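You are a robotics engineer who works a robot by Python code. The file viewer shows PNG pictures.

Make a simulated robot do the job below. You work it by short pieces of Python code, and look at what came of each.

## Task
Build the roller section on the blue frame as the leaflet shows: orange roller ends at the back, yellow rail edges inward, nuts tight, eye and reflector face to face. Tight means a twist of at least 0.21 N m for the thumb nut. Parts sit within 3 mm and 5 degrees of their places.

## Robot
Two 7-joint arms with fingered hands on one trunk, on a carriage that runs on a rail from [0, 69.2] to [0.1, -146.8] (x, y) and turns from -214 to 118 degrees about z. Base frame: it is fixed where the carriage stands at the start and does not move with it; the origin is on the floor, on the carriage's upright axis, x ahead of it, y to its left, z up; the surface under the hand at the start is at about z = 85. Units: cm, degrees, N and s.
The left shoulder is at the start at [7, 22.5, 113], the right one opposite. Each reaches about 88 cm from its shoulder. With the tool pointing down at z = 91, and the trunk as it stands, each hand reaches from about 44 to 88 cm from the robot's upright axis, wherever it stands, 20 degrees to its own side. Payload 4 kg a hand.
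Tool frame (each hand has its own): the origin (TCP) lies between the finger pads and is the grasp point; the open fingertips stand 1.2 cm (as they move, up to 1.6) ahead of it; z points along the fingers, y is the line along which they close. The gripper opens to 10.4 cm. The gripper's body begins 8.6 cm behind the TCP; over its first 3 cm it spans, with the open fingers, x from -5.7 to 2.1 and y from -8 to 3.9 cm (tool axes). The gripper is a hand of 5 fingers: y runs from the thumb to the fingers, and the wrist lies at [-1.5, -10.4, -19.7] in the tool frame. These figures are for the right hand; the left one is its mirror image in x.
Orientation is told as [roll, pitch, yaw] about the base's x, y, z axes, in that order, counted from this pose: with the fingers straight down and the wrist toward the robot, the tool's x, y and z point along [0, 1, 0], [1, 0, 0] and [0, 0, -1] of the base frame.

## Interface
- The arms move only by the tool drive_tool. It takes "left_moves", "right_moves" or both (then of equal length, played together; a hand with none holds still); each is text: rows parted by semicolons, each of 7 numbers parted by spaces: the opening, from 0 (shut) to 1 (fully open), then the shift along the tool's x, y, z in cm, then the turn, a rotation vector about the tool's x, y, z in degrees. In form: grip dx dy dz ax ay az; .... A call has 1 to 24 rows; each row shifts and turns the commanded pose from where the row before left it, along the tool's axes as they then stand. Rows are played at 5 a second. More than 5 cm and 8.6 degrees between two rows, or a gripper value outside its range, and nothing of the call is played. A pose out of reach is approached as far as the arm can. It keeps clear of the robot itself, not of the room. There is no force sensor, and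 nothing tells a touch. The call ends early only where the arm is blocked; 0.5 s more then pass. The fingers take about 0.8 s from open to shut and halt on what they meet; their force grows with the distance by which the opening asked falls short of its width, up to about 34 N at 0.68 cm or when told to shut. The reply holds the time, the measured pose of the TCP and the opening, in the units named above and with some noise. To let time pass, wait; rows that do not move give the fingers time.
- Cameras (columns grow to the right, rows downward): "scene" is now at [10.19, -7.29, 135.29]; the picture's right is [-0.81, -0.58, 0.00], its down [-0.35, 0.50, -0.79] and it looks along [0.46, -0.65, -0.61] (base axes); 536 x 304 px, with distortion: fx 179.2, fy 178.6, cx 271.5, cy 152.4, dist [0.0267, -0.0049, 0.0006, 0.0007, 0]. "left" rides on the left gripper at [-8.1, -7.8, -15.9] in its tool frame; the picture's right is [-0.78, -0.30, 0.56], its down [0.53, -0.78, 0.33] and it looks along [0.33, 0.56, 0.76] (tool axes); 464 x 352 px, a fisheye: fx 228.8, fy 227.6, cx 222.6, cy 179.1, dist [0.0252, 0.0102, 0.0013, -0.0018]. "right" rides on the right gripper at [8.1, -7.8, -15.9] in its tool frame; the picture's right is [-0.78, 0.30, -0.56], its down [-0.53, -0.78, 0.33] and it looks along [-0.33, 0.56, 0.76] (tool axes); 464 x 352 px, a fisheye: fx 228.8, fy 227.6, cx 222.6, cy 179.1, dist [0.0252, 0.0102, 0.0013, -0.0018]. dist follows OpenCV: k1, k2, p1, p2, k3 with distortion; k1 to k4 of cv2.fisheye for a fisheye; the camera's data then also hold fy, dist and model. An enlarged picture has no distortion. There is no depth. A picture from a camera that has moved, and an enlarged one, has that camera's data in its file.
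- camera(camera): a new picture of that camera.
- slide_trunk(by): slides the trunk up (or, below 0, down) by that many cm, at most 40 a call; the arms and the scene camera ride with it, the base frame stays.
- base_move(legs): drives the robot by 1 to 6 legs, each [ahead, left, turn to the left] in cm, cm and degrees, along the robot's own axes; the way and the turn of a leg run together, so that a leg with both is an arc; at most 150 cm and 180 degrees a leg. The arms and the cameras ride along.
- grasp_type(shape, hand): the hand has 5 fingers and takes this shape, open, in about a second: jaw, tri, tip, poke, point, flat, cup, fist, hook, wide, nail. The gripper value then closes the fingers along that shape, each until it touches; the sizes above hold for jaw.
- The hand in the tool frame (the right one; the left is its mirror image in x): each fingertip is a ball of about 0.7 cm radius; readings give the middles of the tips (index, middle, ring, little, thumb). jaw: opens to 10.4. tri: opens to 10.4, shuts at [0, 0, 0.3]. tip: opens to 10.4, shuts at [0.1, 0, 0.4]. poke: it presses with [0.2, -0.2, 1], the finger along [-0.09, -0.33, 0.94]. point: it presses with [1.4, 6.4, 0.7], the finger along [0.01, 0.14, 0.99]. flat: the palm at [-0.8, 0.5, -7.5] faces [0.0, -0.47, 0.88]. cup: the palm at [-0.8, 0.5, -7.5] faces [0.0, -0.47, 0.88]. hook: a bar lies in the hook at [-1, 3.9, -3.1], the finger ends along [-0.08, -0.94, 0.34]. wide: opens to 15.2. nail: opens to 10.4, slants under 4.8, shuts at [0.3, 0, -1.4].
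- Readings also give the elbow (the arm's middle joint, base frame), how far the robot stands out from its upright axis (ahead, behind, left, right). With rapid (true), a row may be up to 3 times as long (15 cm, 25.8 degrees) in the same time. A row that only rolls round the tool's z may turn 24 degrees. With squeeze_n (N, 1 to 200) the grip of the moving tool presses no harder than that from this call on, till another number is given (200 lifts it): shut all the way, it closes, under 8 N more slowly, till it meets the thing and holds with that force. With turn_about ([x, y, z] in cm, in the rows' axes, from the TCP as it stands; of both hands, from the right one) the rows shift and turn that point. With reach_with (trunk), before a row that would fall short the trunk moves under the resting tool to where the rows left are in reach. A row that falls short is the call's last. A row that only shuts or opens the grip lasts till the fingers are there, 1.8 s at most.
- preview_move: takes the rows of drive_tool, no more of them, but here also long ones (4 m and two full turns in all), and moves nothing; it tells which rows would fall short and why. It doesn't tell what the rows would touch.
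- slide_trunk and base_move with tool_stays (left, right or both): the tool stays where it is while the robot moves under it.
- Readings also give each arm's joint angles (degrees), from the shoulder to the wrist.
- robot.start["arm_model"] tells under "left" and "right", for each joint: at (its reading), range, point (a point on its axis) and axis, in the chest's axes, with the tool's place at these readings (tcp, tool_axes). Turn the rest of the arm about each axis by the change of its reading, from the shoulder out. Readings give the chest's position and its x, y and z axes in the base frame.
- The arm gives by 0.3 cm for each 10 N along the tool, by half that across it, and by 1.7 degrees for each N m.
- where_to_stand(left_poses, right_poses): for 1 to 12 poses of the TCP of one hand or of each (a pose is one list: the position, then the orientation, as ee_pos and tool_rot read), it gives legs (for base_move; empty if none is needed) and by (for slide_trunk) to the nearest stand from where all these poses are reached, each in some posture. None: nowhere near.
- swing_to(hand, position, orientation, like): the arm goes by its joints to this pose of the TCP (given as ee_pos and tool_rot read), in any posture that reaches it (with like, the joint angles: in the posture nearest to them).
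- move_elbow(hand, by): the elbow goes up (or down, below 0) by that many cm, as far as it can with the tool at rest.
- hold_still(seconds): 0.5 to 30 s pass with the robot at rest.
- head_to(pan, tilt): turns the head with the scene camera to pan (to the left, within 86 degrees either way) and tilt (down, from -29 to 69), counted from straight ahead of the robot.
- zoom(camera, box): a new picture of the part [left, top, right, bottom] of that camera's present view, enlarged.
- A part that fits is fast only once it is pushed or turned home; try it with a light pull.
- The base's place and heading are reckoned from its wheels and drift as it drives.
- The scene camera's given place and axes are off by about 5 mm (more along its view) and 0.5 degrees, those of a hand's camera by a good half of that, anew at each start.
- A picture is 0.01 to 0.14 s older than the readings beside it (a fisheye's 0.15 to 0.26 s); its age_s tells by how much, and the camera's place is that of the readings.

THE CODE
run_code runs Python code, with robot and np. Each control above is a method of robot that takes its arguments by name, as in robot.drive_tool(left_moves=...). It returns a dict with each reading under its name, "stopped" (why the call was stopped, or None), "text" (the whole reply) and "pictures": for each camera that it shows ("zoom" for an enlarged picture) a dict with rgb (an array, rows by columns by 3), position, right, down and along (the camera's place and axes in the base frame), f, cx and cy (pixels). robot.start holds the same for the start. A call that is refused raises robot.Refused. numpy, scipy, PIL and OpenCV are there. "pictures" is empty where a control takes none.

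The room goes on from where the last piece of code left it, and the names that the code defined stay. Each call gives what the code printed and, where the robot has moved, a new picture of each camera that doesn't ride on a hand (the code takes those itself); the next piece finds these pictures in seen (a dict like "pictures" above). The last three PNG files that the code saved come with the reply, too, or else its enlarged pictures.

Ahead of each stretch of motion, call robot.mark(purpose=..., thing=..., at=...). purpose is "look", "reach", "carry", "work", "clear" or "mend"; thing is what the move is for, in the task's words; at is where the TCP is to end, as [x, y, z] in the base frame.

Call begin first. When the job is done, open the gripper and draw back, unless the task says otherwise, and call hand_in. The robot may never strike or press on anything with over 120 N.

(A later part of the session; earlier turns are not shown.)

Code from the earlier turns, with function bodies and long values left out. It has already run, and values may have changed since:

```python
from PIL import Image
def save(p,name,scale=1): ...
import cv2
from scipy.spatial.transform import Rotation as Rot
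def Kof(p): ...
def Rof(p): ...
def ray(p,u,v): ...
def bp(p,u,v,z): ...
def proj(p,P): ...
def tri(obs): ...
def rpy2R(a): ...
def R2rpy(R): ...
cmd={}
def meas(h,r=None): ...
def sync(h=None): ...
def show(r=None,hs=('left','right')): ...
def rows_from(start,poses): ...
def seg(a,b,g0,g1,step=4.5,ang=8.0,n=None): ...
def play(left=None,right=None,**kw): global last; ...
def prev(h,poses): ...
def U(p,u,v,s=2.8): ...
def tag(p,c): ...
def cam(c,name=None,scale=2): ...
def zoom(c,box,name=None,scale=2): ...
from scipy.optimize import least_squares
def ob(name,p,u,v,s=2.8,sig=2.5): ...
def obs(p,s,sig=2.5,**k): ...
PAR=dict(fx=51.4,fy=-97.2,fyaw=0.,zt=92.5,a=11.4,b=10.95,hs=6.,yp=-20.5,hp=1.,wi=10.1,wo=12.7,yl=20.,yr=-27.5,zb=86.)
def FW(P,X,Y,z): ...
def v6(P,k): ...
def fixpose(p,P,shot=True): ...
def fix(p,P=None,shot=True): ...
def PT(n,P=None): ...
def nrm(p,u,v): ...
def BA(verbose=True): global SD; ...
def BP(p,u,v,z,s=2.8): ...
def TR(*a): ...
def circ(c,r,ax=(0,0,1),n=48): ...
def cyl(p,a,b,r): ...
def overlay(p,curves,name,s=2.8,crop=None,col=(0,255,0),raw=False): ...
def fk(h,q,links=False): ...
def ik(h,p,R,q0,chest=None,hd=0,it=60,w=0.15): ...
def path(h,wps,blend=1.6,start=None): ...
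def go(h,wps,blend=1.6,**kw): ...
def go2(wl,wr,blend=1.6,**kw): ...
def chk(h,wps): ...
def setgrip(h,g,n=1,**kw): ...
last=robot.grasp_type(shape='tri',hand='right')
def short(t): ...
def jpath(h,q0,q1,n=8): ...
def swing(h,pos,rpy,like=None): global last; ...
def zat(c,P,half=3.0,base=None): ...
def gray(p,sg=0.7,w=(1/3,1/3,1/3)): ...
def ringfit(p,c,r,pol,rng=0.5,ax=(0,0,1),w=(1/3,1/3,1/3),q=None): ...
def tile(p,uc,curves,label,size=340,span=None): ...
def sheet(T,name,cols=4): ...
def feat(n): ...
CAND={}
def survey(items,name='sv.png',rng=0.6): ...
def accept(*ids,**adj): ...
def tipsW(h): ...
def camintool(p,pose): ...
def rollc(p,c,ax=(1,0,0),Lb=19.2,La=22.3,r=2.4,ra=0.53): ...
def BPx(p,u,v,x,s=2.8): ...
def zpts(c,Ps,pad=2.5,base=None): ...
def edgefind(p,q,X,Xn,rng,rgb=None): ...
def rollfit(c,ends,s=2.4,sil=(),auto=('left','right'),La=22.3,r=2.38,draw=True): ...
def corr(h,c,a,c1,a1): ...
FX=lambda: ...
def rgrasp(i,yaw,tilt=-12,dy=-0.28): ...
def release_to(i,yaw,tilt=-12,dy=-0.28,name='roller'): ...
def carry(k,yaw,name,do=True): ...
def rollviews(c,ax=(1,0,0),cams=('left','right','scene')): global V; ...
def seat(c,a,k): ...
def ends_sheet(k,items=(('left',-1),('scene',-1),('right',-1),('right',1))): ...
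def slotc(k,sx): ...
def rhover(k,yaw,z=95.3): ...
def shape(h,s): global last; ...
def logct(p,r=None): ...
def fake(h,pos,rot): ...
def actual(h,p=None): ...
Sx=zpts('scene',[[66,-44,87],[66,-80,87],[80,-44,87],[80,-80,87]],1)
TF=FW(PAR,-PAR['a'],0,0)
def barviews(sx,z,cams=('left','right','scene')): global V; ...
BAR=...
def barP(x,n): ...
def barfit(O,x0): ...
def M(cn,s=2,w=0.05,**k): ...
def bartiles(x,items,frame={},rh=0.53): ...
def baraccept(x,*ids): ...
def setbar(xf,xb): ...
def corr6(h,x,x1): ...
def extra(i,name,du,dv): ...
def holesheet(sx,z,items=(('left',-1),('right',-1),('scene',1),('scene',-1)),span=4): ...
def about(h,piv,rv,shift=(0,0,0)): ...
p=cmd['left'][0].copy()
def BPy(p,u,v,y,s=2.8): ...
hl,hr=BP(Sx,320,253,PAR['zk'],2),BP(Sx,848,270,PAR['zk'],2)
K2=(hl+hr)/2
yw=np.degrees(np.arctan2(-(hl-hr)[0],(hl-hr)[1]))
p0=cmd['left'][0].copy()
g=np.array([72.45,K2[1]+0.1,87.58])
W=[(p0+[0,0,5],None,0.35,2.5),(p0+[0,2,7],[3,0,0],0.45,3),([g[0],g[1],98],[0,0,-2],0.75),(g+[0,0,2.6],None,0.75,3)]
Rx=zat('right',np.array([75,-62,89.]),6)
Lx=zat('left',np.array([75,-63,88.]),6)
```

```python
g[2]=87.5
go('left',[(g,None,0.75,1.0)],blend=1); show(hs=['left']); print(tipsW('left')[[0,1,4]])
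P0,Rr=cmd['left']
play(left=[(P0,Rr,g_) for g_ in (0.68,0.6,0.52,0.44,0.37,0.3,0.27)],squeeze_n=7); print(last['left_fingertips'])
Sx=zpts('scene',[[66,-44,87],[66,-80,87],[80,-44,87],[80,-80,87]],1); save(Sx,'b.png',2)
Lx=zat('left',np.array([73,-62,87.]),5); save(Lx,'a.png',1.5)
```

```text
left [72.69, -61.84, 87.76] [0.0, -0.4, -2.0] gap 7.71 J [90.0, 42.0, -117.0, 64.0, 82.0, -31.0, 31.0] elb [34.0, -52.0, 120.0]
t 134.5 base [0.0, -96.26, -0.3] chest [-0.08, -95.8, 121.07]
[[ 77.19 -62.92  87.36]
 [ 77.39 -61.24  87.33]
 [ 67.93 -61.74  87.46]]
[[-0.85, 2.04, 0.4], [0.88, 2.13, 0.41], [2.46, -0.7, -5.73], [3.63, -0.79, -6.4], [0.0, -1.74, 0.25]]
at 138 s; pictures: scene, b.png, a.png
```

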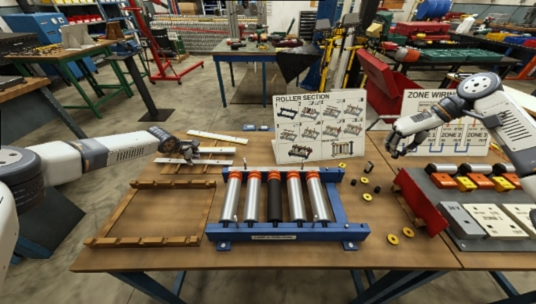

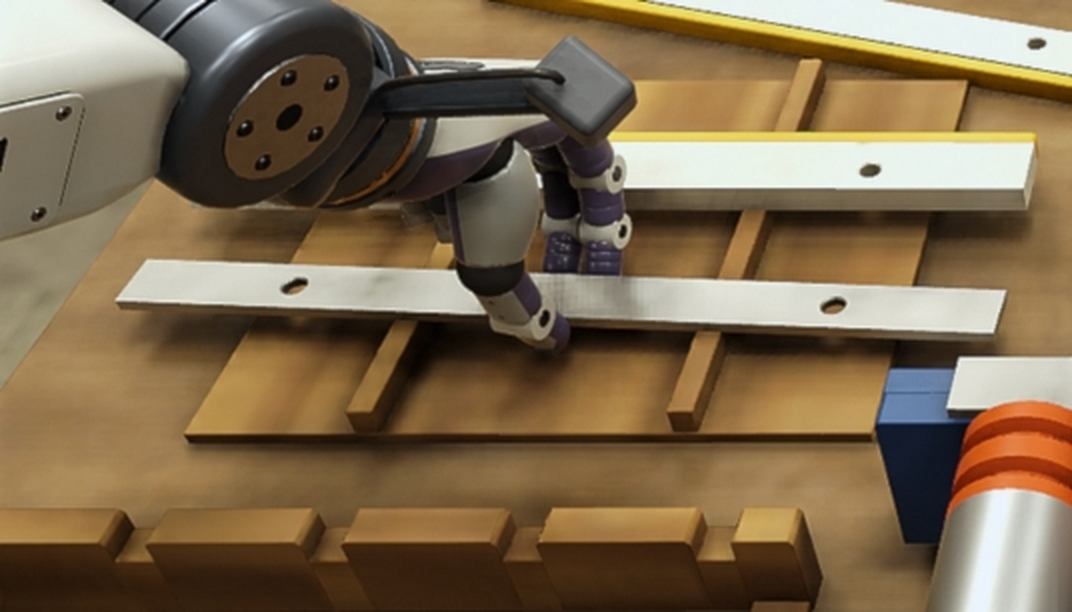

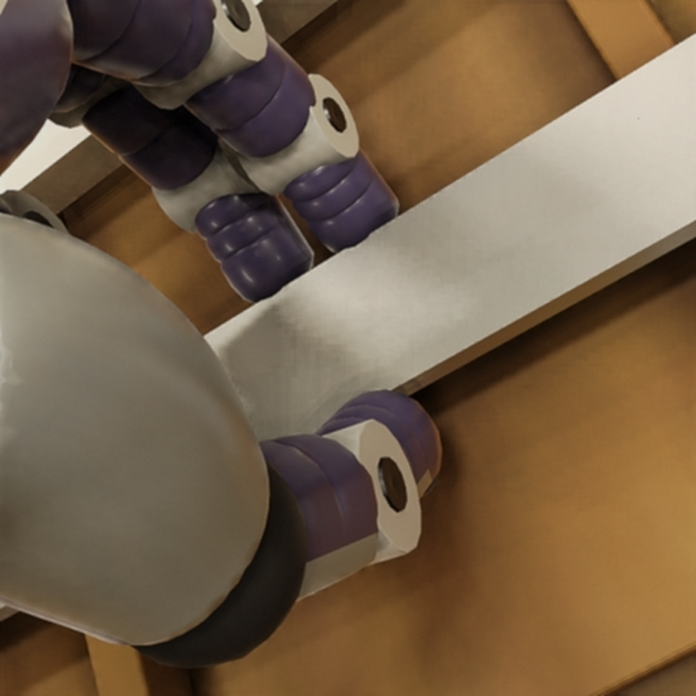

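```python
show(hs=['left'])
setgrip('left',0,squeeze_n=7.5); show(hs=['left']); print(last['left_fingertips'])
robot.mark(purpose='carry',thing='second keeper strip',at=[TF[0],TF[1],100.5])
go('left',[(g+[0,0,2.5],None,0,0.8)]); show(hs=['left']); print(last['left_fingertips'])
Lx=zat('left',np.array([73,-62,89.5]),5); save(Lx,'a.png',1.5)
Sx=zpts('scene',[[66,-44,87],[66,-80,87],[80,-44,87],[80,-80,87]],1); save(Sx,'b.png',2)
W=[([72,-63,102.5],None,0,2.8),([TF[0],TF[1],102.5],[0,0,1.5],0,3.5),([TF[0],TF[1],100.5],None,0,1.5)]
print(short(chk('left',W+[([TF[0],TF[1],95],None,0,1.5)])))
```

```text
left [72.67, -61.78, 87.32] [0.1, 0.0, -2.1] gap 2.72 J [89.0, 42.0, -117.0, 63.0, 82.0, -32.0, 31.0] elb [34.0, -52.0, 120.0]
t 137.9 base [0.0, -96.26, -0.3] chest [0.08, -95.75, 121.04]
left [72.65, -61.78, 87.27] [0.1, 0.0, -2.1] gap 1.87 J [89.0, 42.0, -117.0, 63.0, 82.0, -32.0, 31.0] elb [34.0, -52.0, 120.0]
t 139.0 base [0.0, -96.26, -0.3] chest [0.09, -95.75, 121.04]
[[-1.0, 1.58, 0.33], [0.93, 1.66, 0.42], [2.48, -0.69, -5.94], [3.6, -0.64, -6.65], [-0.03, -1.8, 0.29]]
left [72.47, -61.86, 89.93] [0.0, 0.0, -2.0] gap 1.87 J [92.0, 43.0, -116.0, 66.0, 82.0, -34.0, 31.0] elb [33.0, -52.0, 121.0]
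t 140.4 base [0.0, -96.26, -0.3] chest [0.09, -95.75, 121.04]
[[-1.0, 1.58, 0.33], [0.93, 1.66, 0.42], [2.48, -0.38, -6.62], [3.71, -0.71, -7.15], [-0.03, -1.8, 0.29]]
every row is in reach
at 140 s; pictures: scene, a.png, b.png
```

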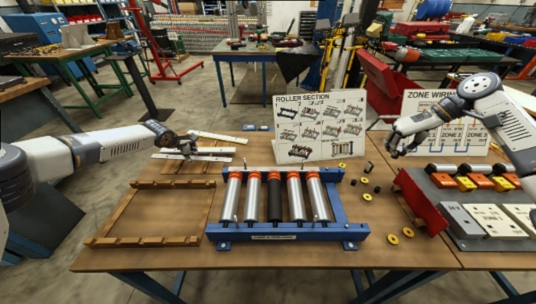

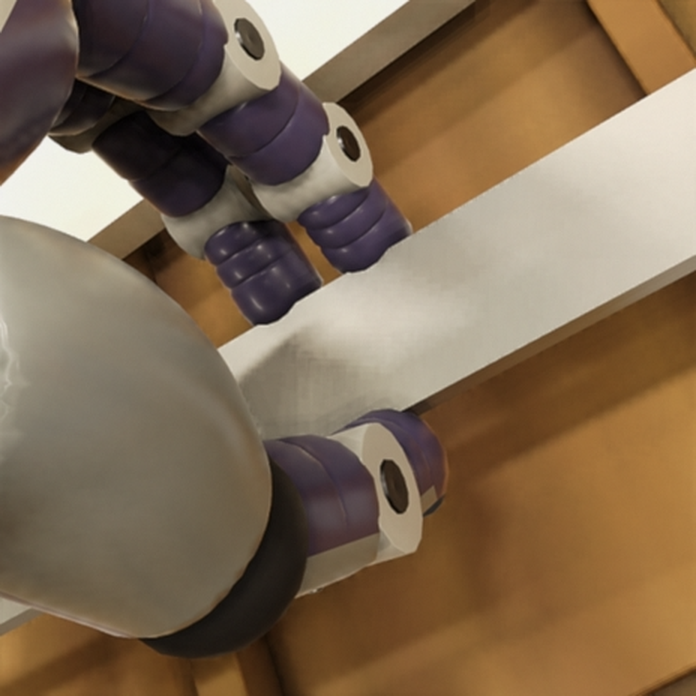

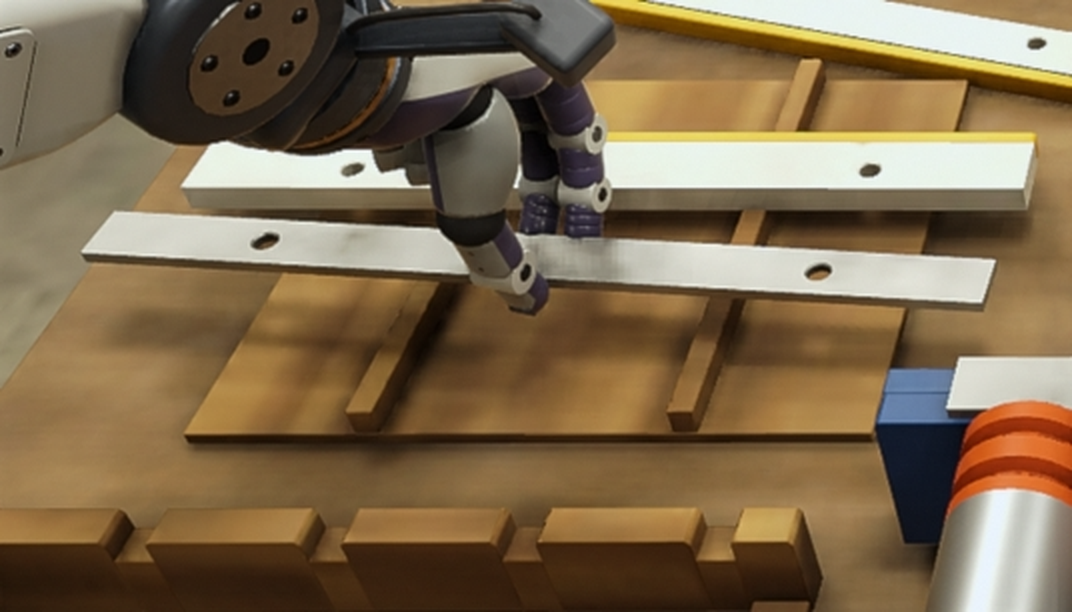

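```python
W=[([72,-63,102.5],None,0,2.8),([TF[0],TF[1],102.5],[0,0,0.5],0,3.5),([TF[0],TF[1],100.3],None,0,1.5)]
go('left',W); show(); print(last['left_fingertips'])
```

```text
left [39.57, -97.24, 100.19] [0.1, 0.1, 0.3] gap 1.87 J [111.0, 13.0, -109.0, 130.0, 64.0, -84.0, 122.0] elb [39.0, -68.0, 132.0]
right [57.93, -136.22, 105.21] [0.1, 0.2, 80.2] gap 0.85 J [70.0, 54.0, -45.0, 63.0, 102.0, -100.0, -70.0] elb [27.0, -145.0, 115.0]
t 145.3 base [0.0, -96.26, -0.3] chest [0.04, -95.69, 120.88]
[[-1.0, 1.58, 0.33], [0.93, 1.66, 0.42], [2.48, -0.38, -6.62], [3.71, -0.71, -7.15], [-0.03, -1.8, 0.29]]
at 145 s; pictures: scene
```

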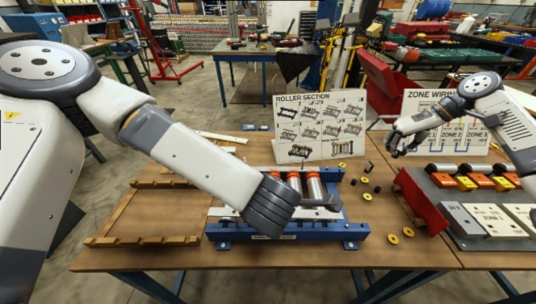

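```python
barviews(-1,100.1)
```

```text
at 145 s; pictures: a.png, b.png, c.png
```

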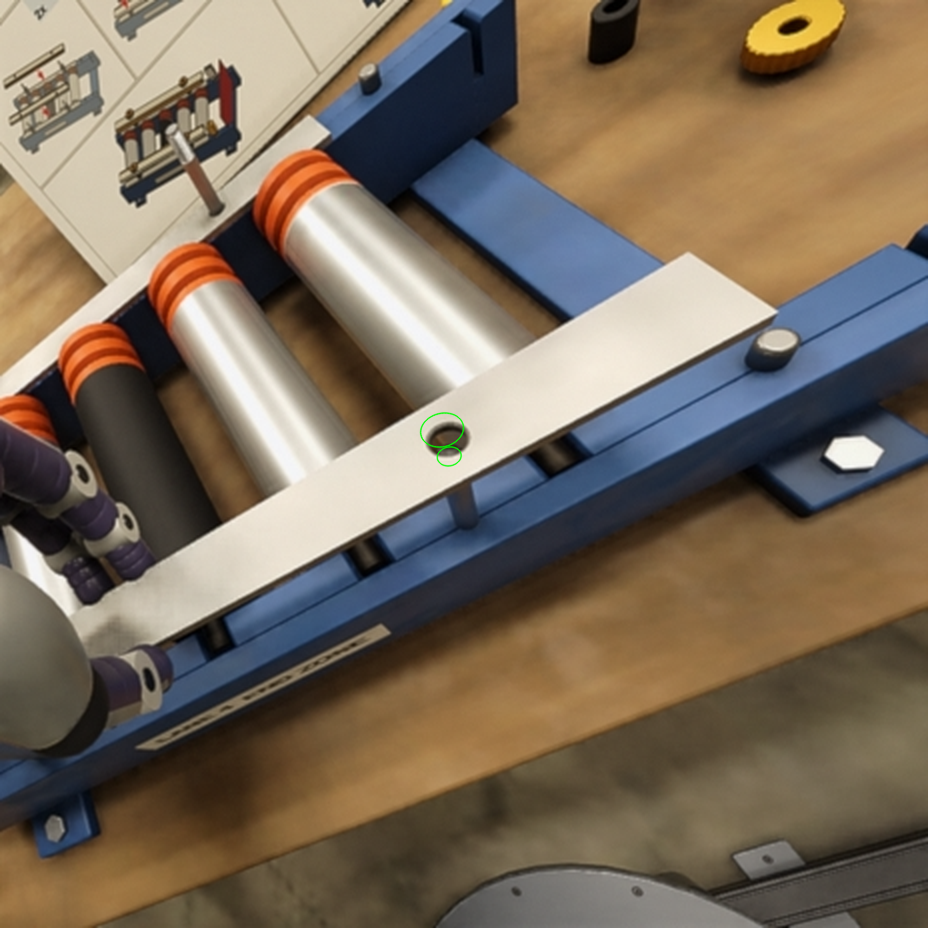

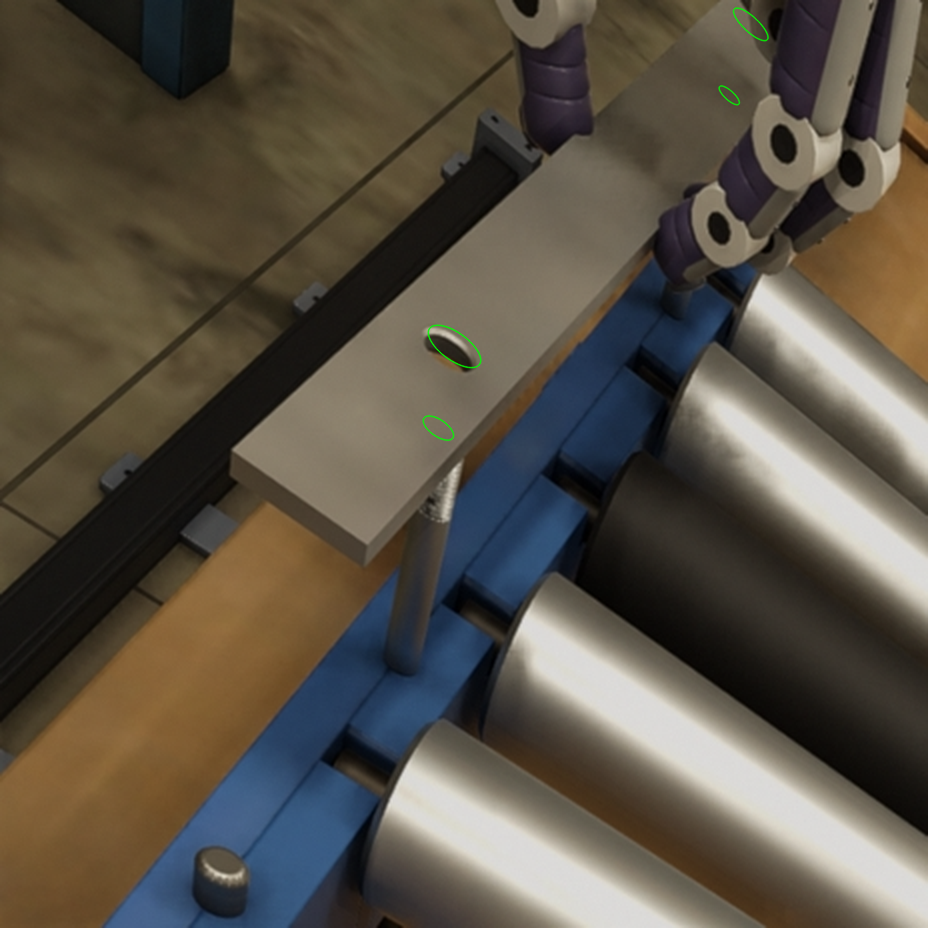

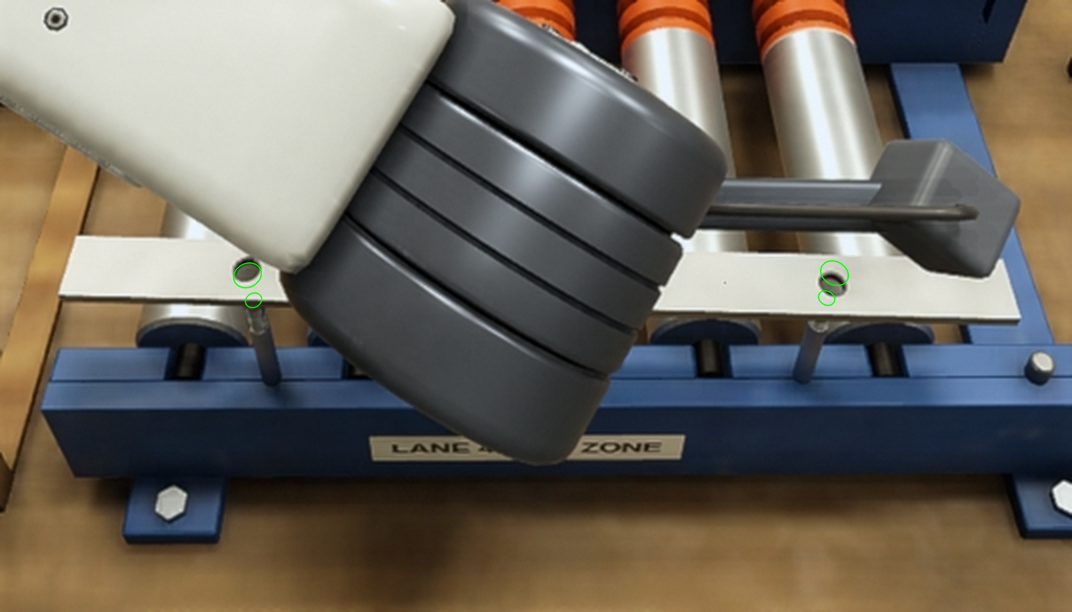

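```python
def barfit(O,x0,edges=(),draw=True):
    Rr=[(n,fix(p)['position'],ray(fix(p),u,v),w) for n,p,u,v,w in O]; E=[]
    def f(x):
        Rm=Rot.from_euler('xyz',x[3:],degrees=True).as_matrix(); out=[np.cross(x[:3]+Rm@np.array(BAR[n])-o,d)/w for n,o,d,w in Rr]+[(x[3:5]-x0[3:5])/6]
        for ex,ez,o,Ds in E:
            n=np.cross(Ds,Rm[:,1]); n/=np.linalg.norm(n,axis=1)[:,None]; out.append(n@(x[:3]+Rm@np.array([ex,0,ez])-o)/0.07)
        return np.concatenate(out)
    x=least_squares(f,np.array(x0,float),loss='soft_l1').x; found={}
    for rng in ((5,3) if edges else ()):
        E=[]; found={}
        for cn,ex,ez,y0,y1 in edges:
            q=fix(V[cn]); uv=edgefind(V[cn],q,np.array([barP(x,(ex,y,ez)) for y in np.linspace(y0,y1,14)]),None,rng)
            if len(uv): E.append((ex,ez,q['position'],np.array([ray(q,*u) for u in uv]))); found.setdefault(cn,[]).extend(uv)
        x=least_squares(f,x,loss='cauchy').x
    print('res',[(n,O[i][1]['cam'][0],round(float(np.linalg.norm(np.cross(barP(x,n)-o,d))),2)) for i,(n,o,d,w) in enumerate(Rr)])
    print('bar',x,'holes',barP(x,'hL'),barP(x,'hR'))
    if edges and draw:
        ims=[]
        for k in found:
            im=overlay(V[k],[np.array([barP(x,n) for n in('LF','LB','RB','RF','LF')])] if False else [np.linspace(barP(x,a),barP(x,b),10)[i:i+2] for a,b in(('LF','RF'),('LB','RB'),('RF','RB'),('LF','LB')) for i in range(9)],None,1.5)
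            for u in found[k]: cv2.circle(im,tuple(int(round(t)) for t in (u+.5)*1.5-.5),2,(255,0,255),-1)
            ims.append(im)
        Image.fromarray(np.hstack([i for i in ims if i.shape[0]==ims[0].shape[0]])).save('fit.png')
    return x
def baraccept(x,*ids,edges=()):
    O=[]
    for i in ids:
        d=(0,0)
        if isinstance(i,tuple): i,*d=i
        n,p,uc,span=CAND[i]
        if n in BAR: u=uc+np.array(d)*span/340; O.append((n,p,u[0],u[1],0.03))
        else: accept((i,*d))
    BA(False); return barfit(O,x,edges)
obs(V['left'],2,2,pF=(778,341),boltR=(853,453),sBR=(171,129),bFR=(467,520)); obs(V['right'],2,2,pF=(222,864),bFR=(402,663)); obs(V['scene'],2,2,bFL=(270,377),bFR=(803,375),pF=(1042,362),boltL=(171,502))
BA(False)
EDG=[('left',-1.2,0,-16,-3),('left',1.2,0,-16,-2),('right',-1.2,0,-17,9),('right',1.2,0,-17,-2)]
x=barfit(M('left',hR=(447,438),RB=(688,252),RF=(777,313))+M('right',hR=(450,348),RF=(232,450),RB=(366,545))+M('scene',hL=(247,269),hR=(832,285),LB=(76,236),LF=(60,296),RF=(1019,319)),[39.7,-97.3,100,0,0,0],EDG)
print(PT('sFL'),PT('sFR'))
```

```text
res [('hR', 'l', 0.06), ('RB', 'l', 0.06), ('RF', 'l', 0.07), ('hR', 'r', 0.0), ('RF', 'r', 0.02), ('RB', 'r', 0.02), ('hL', 's', 0.01), ('hR', 's', 0.1), ('LB', 's', 0.06), ('LF', 's', 0.14), ('RF', 's', 0.18)]
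bar [ 39.66 -97.28  99.98   0.65  -0.52  -1.23] holes [ 39.89 -86.49 100.1 ] [  39.43 -108.06   99.86]
[ 39.67 -86.52  98.36] [  39.7  -108.12   98.36]
at 145 s; pictures: fit.png
```

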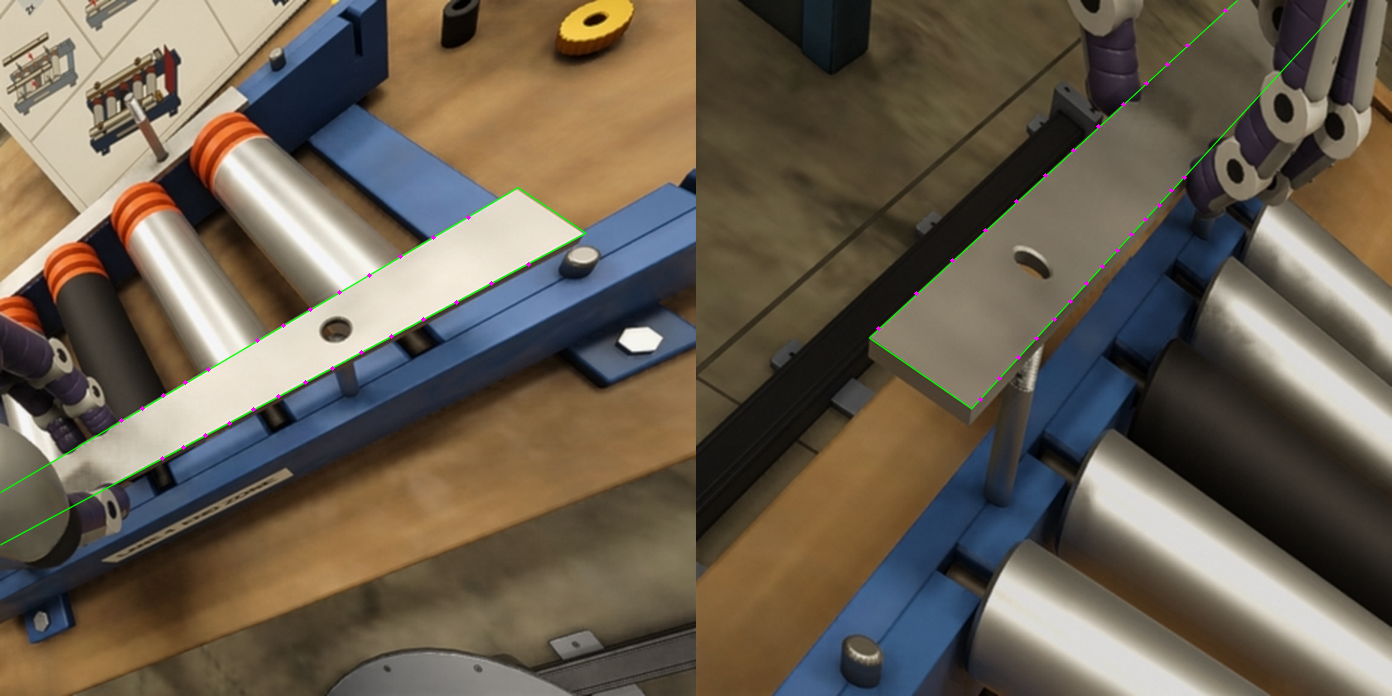

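```python
ZS=PAR['zt']+PAR['hs']
x1=np.r_[FW(PAR,-PAR['a'],0,ZS+0.8),0.7,-0.5,PAR['fyaw']]
p,r=corr6('left',x,x1); print(p,r)
robot.mark(purpose='carry',thing='keeper strip onto the front studs',at=[39.7,-97.3,95.2])
go('left',[(p,r,None,0.35)],blend=1); show(hs=['left'])
```

```text
[ 39.69 -97.36  99.47] [0.06 0.02 1.79]
left [39.85, -97.28, 99.45] [0.1, 0.2, 1.6] gap 1.87 J [110.0, 12.0, -109.0, 129.0, 63.0, -85.0, 123.0] elb [39.0, -68.0, 132.0]
t 146.4 base [0.0, -96.26, -0.3] chest [0.04, -95.68, 120.88]
at 146 s; pictures: scene
```

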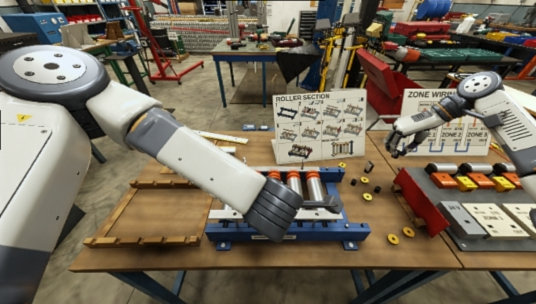

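```python
def barV(sx,z):
    global V
    V={k:zpts(k,[FW(PAR,sx*PAR['a'],y,zz) for y in(-17.5,17.5 if k!='left' else 2) for zz in (z,z-2)],2) for k in('left','right','scene')}
barV(-1,99)
bartiles(x1,{'left':['hR','RF'],'right':['hR','RB'],'scene':['hL','hR']},{'left':['pF','bFR'],'right':['pF','bFR'],'scene':['bFL','bFR']})
```

```text
at 146 s; pictures: sv.png
```

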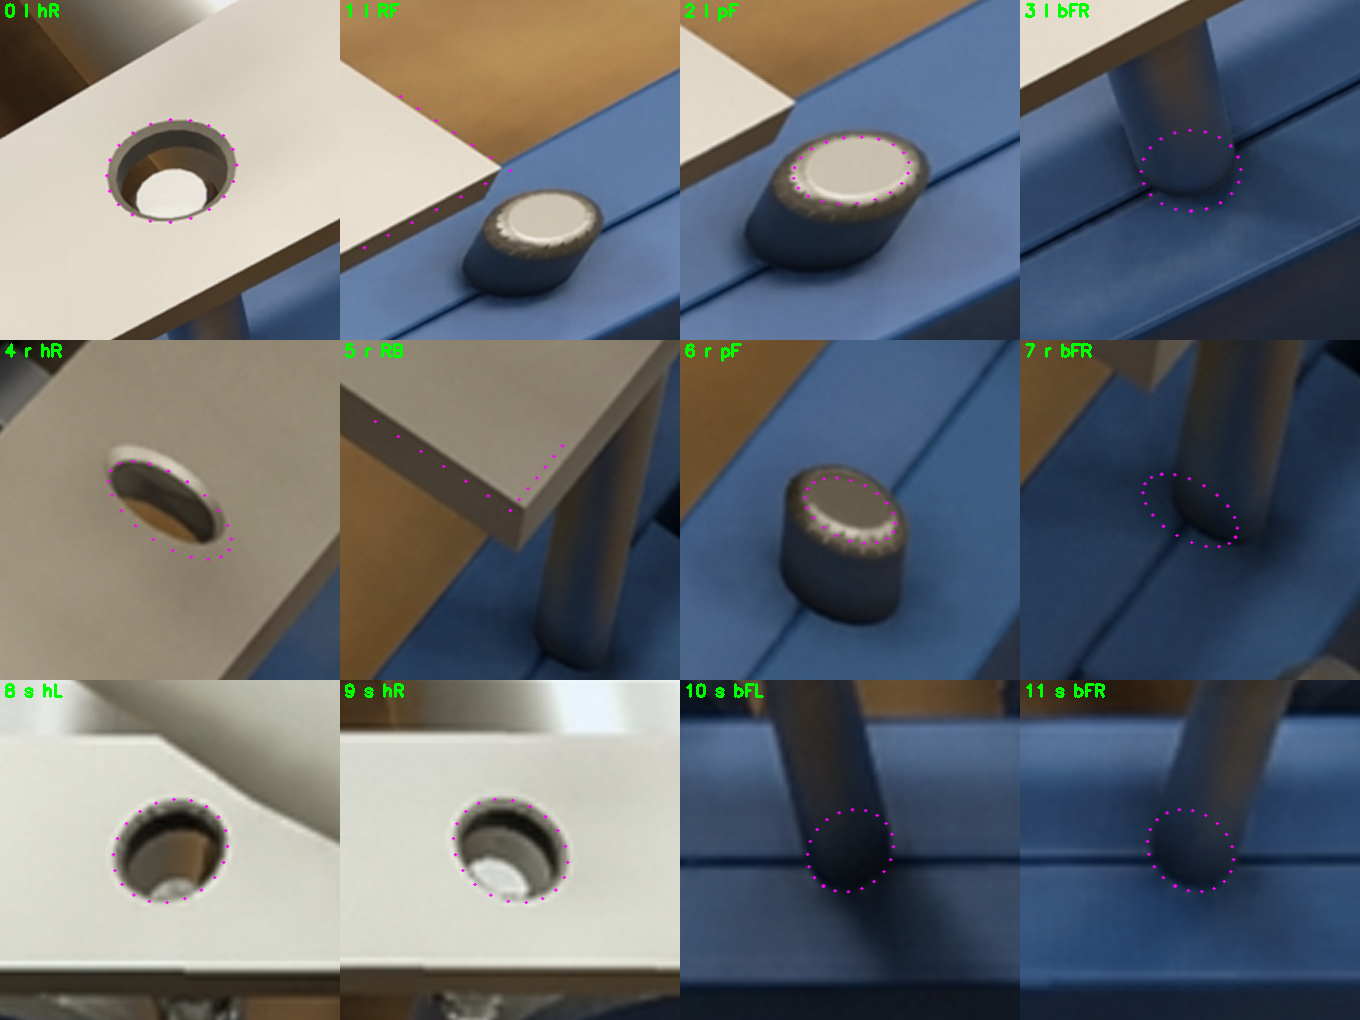

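```python
extra(0,'sFR',2,27); extra(8,'sFL',1,56); extra(9,'sFR',-13,36)
x=baraccept(x1,0,(1,-9,-3),2,(3,-6,-16),(4,-3,-16),(5,12,-4),(6,0,-5),(7,29,-6),8,9,10,(11,-2,-1),edges=EDG)
print(PT('sFL'),PT('sFR'))
```

```text
res [('hR', 'l', 0.01), ('RF', 'l', 0.04), ('hR', 'r', 0.02), ('RB', 'r', 0.02), ('hL', 's', 0.02), ('hR', 's', 0.04)]
bar [ 39.7  -97.36  99.13   0.7   -1.26  -0.22] holes [ 39.74 -86.58  99.26] [  39.67 -108.15   98.99]
[ 39.67 -86.52  98.35] [  39.71 -108.12   98.35]
at 146 s; pictures: fit.png
```

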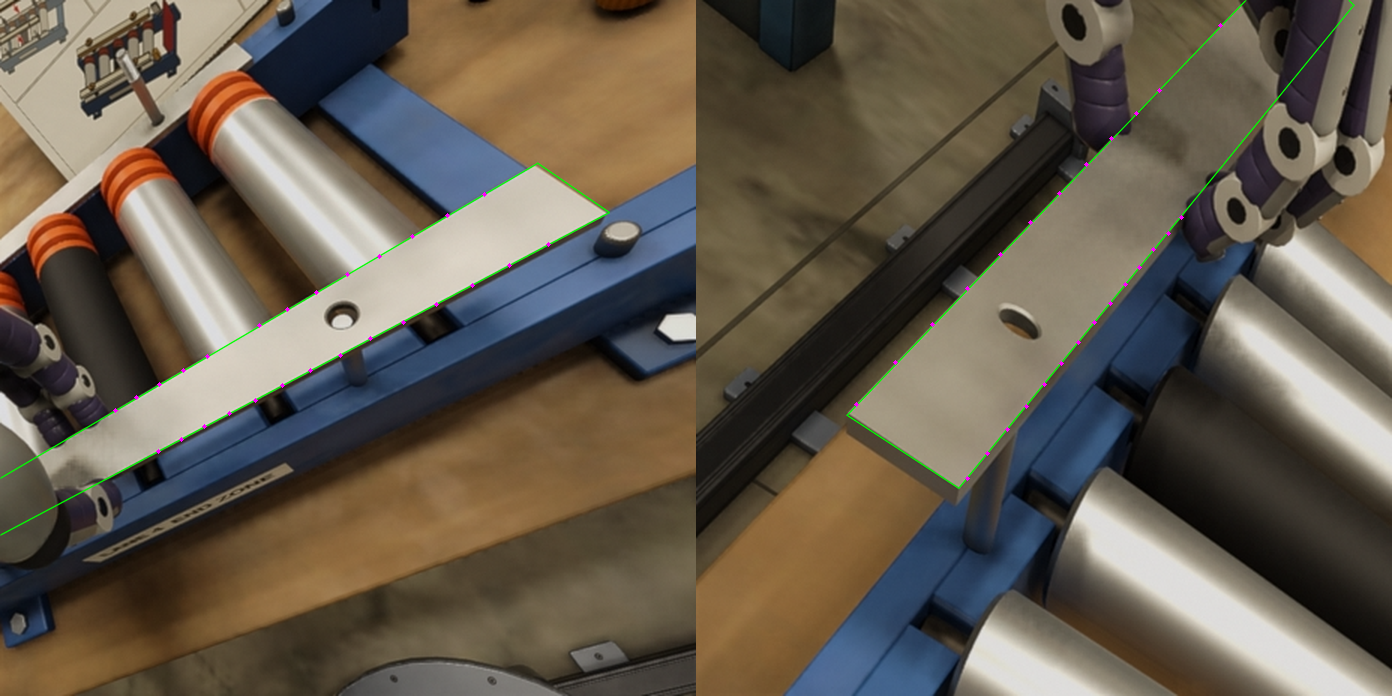

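```python
def barto(x,sx,z,roll=0.3,h='left'):
    return corr6(h,x,np.r_[FW(PAR,sx*PAR['a'],0,z),roll,x[4],PAR['fyaw']])
p,r=barto(x,-1,x[2]-0.1,0.6); p2,r2=barto(x,-1,ZS-0.35,0.3); print(p,r,p2,r2)
go('left',[(p,r,None,0.12),(p2,r2,None,0.25)],blend=1); show(hs=['left'])
holesheet(-1,98.0)
```

```text
[ 39.67 -97.32  99.37] [-0.04  0.02  2.1 ] [ 39.67 -97.31  98.35] [-0.34  0.03  2.1 ]
left [39.61, -97.28, 98.36] [-0.4, 0.1, 2.2] gap 1.72 J [109.0, 12.0, -110.0, 130.0, 61.0, -85.0, 125.0] elb [39.0, -69.0, 131.0]
t 148.3 base [0.0, -96.26, -0.3] chest [0.04, -95.68, 120.88]
at 148 s; pictures: scene, sv.png
```

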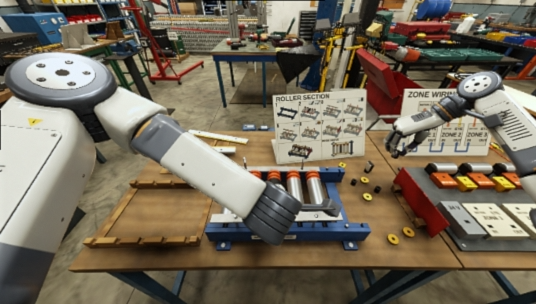

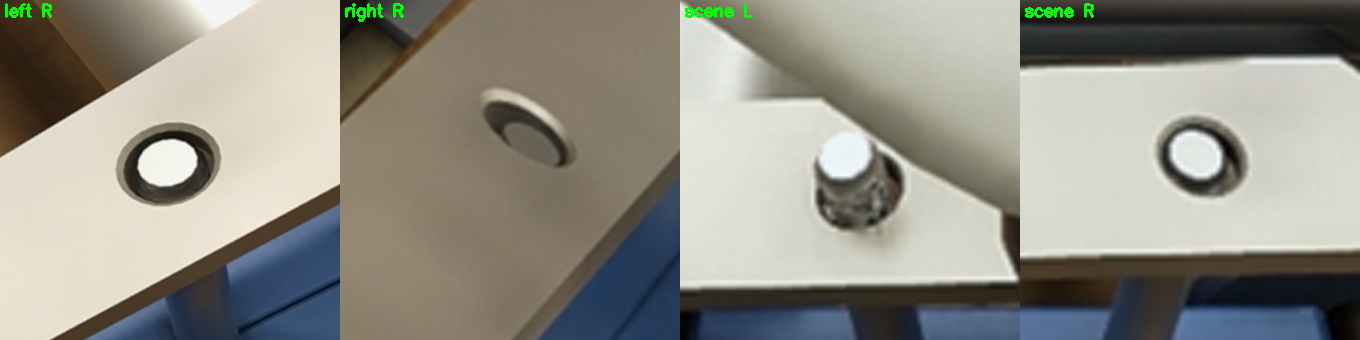

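```python
p,r=about('left',PT('sFL')-[0,0,0.8],[2.6,0,0],[0.0,0.06,-0.1]); print(p,r)
go('left',[(p,r,None,0.15)],blend=1); show(hs=['left'])
holesheet(-1,97.6)
```

```text
[ 39.67 -97.28  97.76] [ 2.26 -0.06  2.1 ]
left [39.57, -97.24, 97.58] [2.0, 0.1, 2.4] gap 1.72 J [108.0, 10.0, -111.0, 128.0, 62.0, -86.0, 124.0] elb [40.0, -69.0, 131.0]
t 149.6 base [0.0, -96.26, -0.3] chest [0.04, -95.7, 120.88]
at 150 s; pictures: scene, sv.png
```

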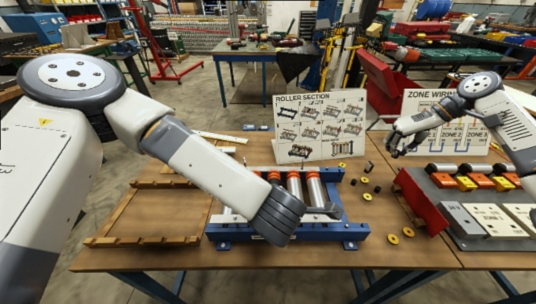

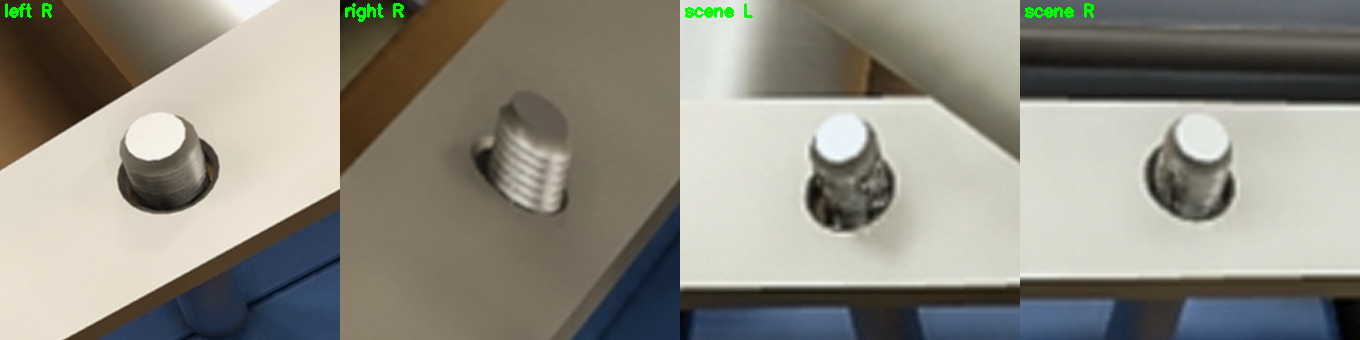

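```python
p=cmd['left'][0].copy(); p[2]=95.25
go('left',[(p,[1.8,0,2.1],None,0.5)],blend=1); show(hs=['left'])
robot.mark(purpose='clear',thing='second keeper strip',at=[58,-62,106])
setgrip('left',0.3)
W=[(p+[0,0,5],None,0.35,2.5),(p+[2,2,9],[0,0,-5],0.4,3),([58,-62,106],[0,0,-80],0.5)]
print(short(chk('left',W))); go('left',W); show()
```

```text
left [39.52, -97.22, 95.35] [2.0, 0.1, 2.3] gap 1.71 J [106.0, 8.0, -114.0, 128.0, 59.0, -85.0, 126.0] elb [40.0, -70.0, 129.0]
t 151.3 base [0.0, -96.26, -0.3] chest [0.06, -95.76, 120.74]
every row is in reach
left [58.04, -61.97, 105.97] [0.0, -0.1, -80.2] gap 4.98 J [103.0, 59.0, -102.0, 74.0, 131.0, -76.0, -70.0] elb [26.0, -46.0, 125.0]
right [57.93, -136.22, 105.19] [0.1, 0.3, 80.2] gap 1.0 J [70.0, 54.0, -45.0, 63.0, 102.0, -99.0, -70.0] elb [27.0, -145.0, 115.0]
t 156.1 base [0.0, -96.26, -0.3] chest [0.12, -95.77, 121.26]
at 156 s; pictures: scene
```

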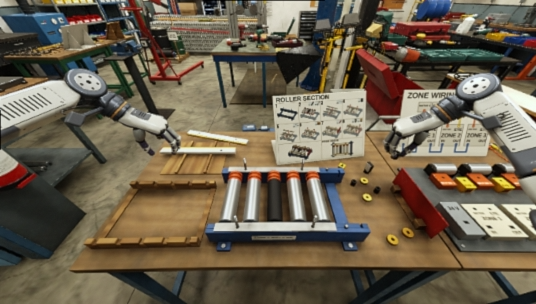

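```python
L5=cam('left','l.png',2)
p=zoom('scene',[195,150,385,258],'a.png',2.4)
Rs=zat('right',cmd['right'][0],3.5); save(Rs,'b.png',1.6); print(last['right_fingertips'])
```

```text
[[0.96, 0.89, 0.41], [-0.8, 1.08, 0.29], [-2.43, -0.41, -6.52], [-3.68, -0.51, -7.06], [0.14, -1.6, 0.34]]
at 156 s; pictures: l.png, a.png, b.png
```

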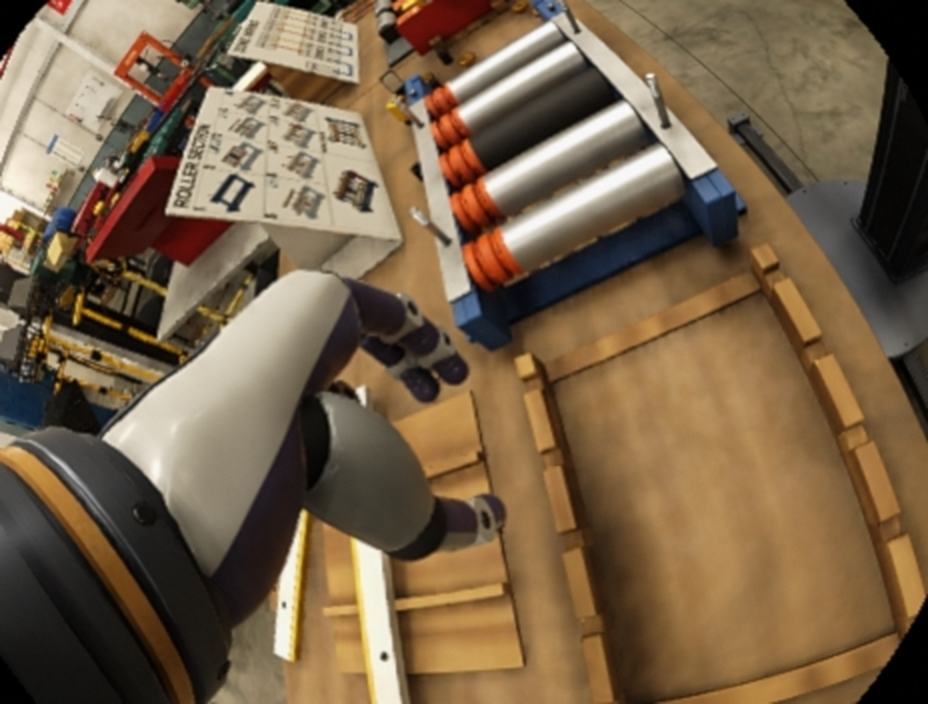

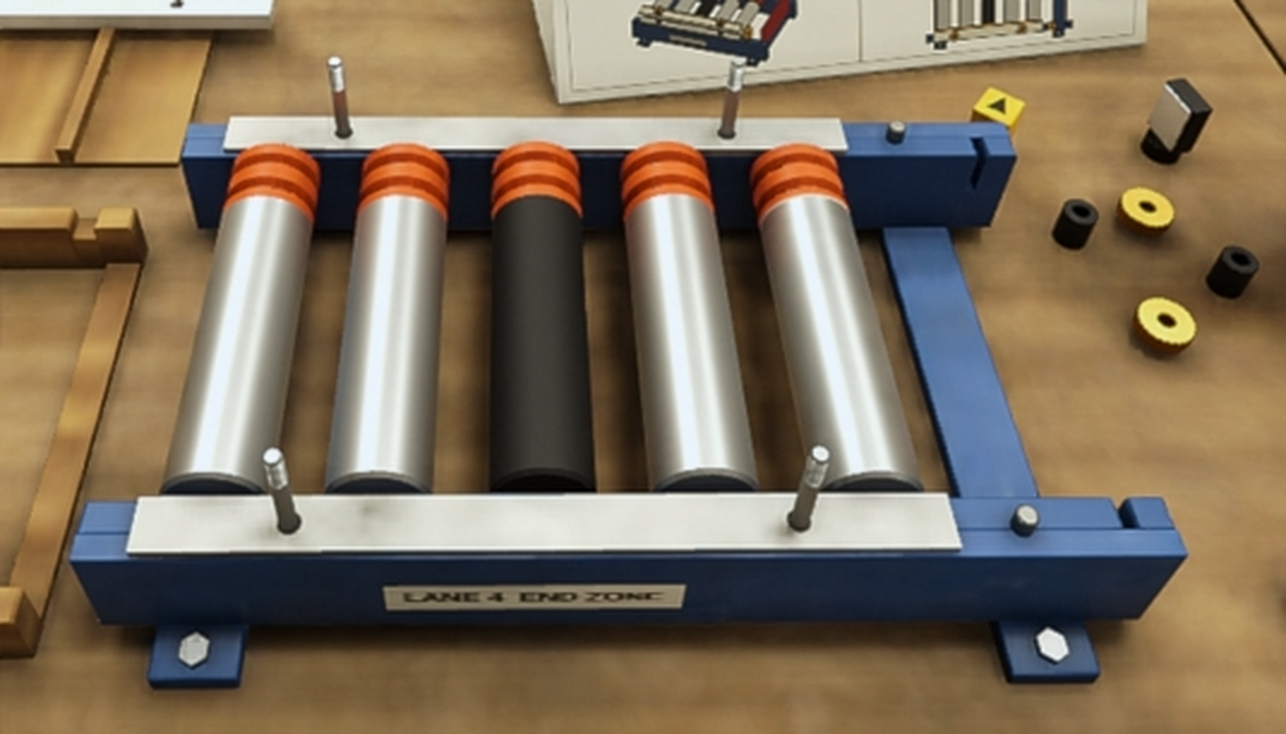

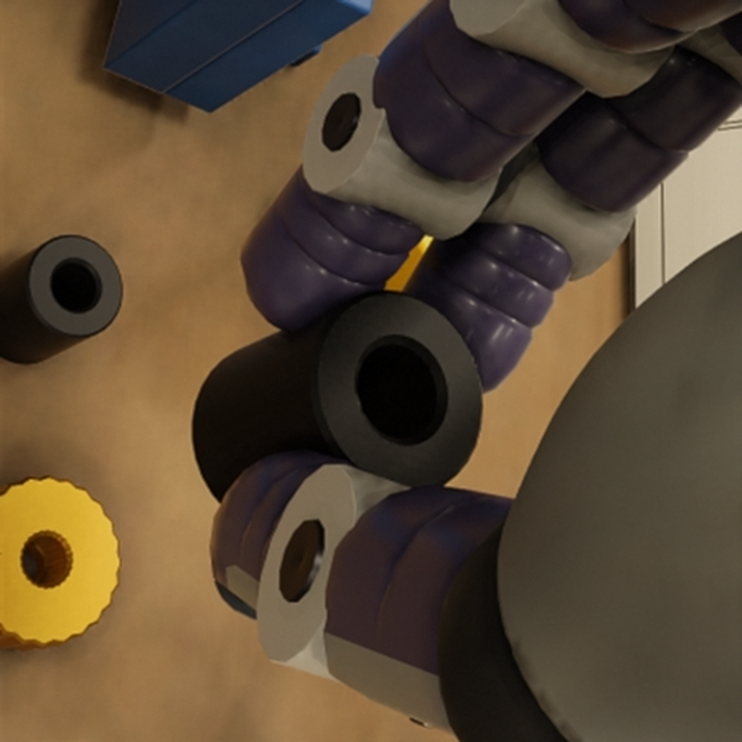

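```python
s=PT('sFL'); robot.mark(purpose='carry',thing='spacer to the front left stud',at=[s[0],s[1],101.5])
W=[([s[0]+1,s[1]-3,104],[0,0,90],0),([s[0],s[1]+0.2,101.5],[0,0,90],0,1.8)]
t=short(chk('right',W+[([s[0],s[1],95],None,0)])); print(t)
if 'every row' in t: go('right',W); show()
```

```text
every row is in reach
left [58.02, -61.99, 105.98] [0.1, 0.1, -80.1] gap 4.98 J [103.0, 59.0, -102.0, 74.0, 131.0, -76.0, -69.0] elb [26.0, -45.0, 125.0]
right [39.61, -86.44, 101.55] [0.0, 0.1, 89.9] gap 0.96 J [66.0, 16.0, -65.0, 112.0, 76.0, -78.0, -3.0] elb [37.0, -126.0, 109.0]
t 159.8 base [0.0, -96.26, -0.3] chest [0.06, -95.78, 120.87]
at 160 s; pictures: scene
```

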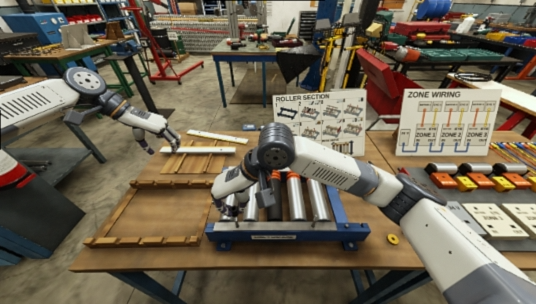

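```python
def cylviews(top,H=2.43,r=0.95,stud='sFL',cams=('right','left','scene'),ax=(0,0,1),half=3.0,rh=0.5):
    global V,VS
    V={};T=[];VS={}; top=np.array(top,float); ax=np.array(ax,float); mid=(top+PT(stud))/2
    for k in cams:
        p=zat(k,mid,half+0.5); V[k]=p; q=fix(p); px=np.linalg.norm(proj(q,mid+Rof(q)[:,0])-proj(q,mid)); uc=proj(q,mid)[0]; VS[k]=(uc,2*half*px)
        T.append(tile(p,uc,[proj(q,c) for c in(circ(top,r,ax),circ(top-ax*H,r,ax),circ(PT(stud),0.3 if stud[0]=='s' else 0.36))],k,size=500,span=2*half*px))
    sheet(T,'sv.png')
def VP(k,u,v):
    i=list(V).index(k); uc,span=VS[k]; return uc+(np.array([u-500*i,v])-250)*span/500
h0=cmd['right']; cylviews(h0[0]+h0[1]@[0,-0.25,-0.12])
```

```text
at 160 s; pictures: sv.png
```

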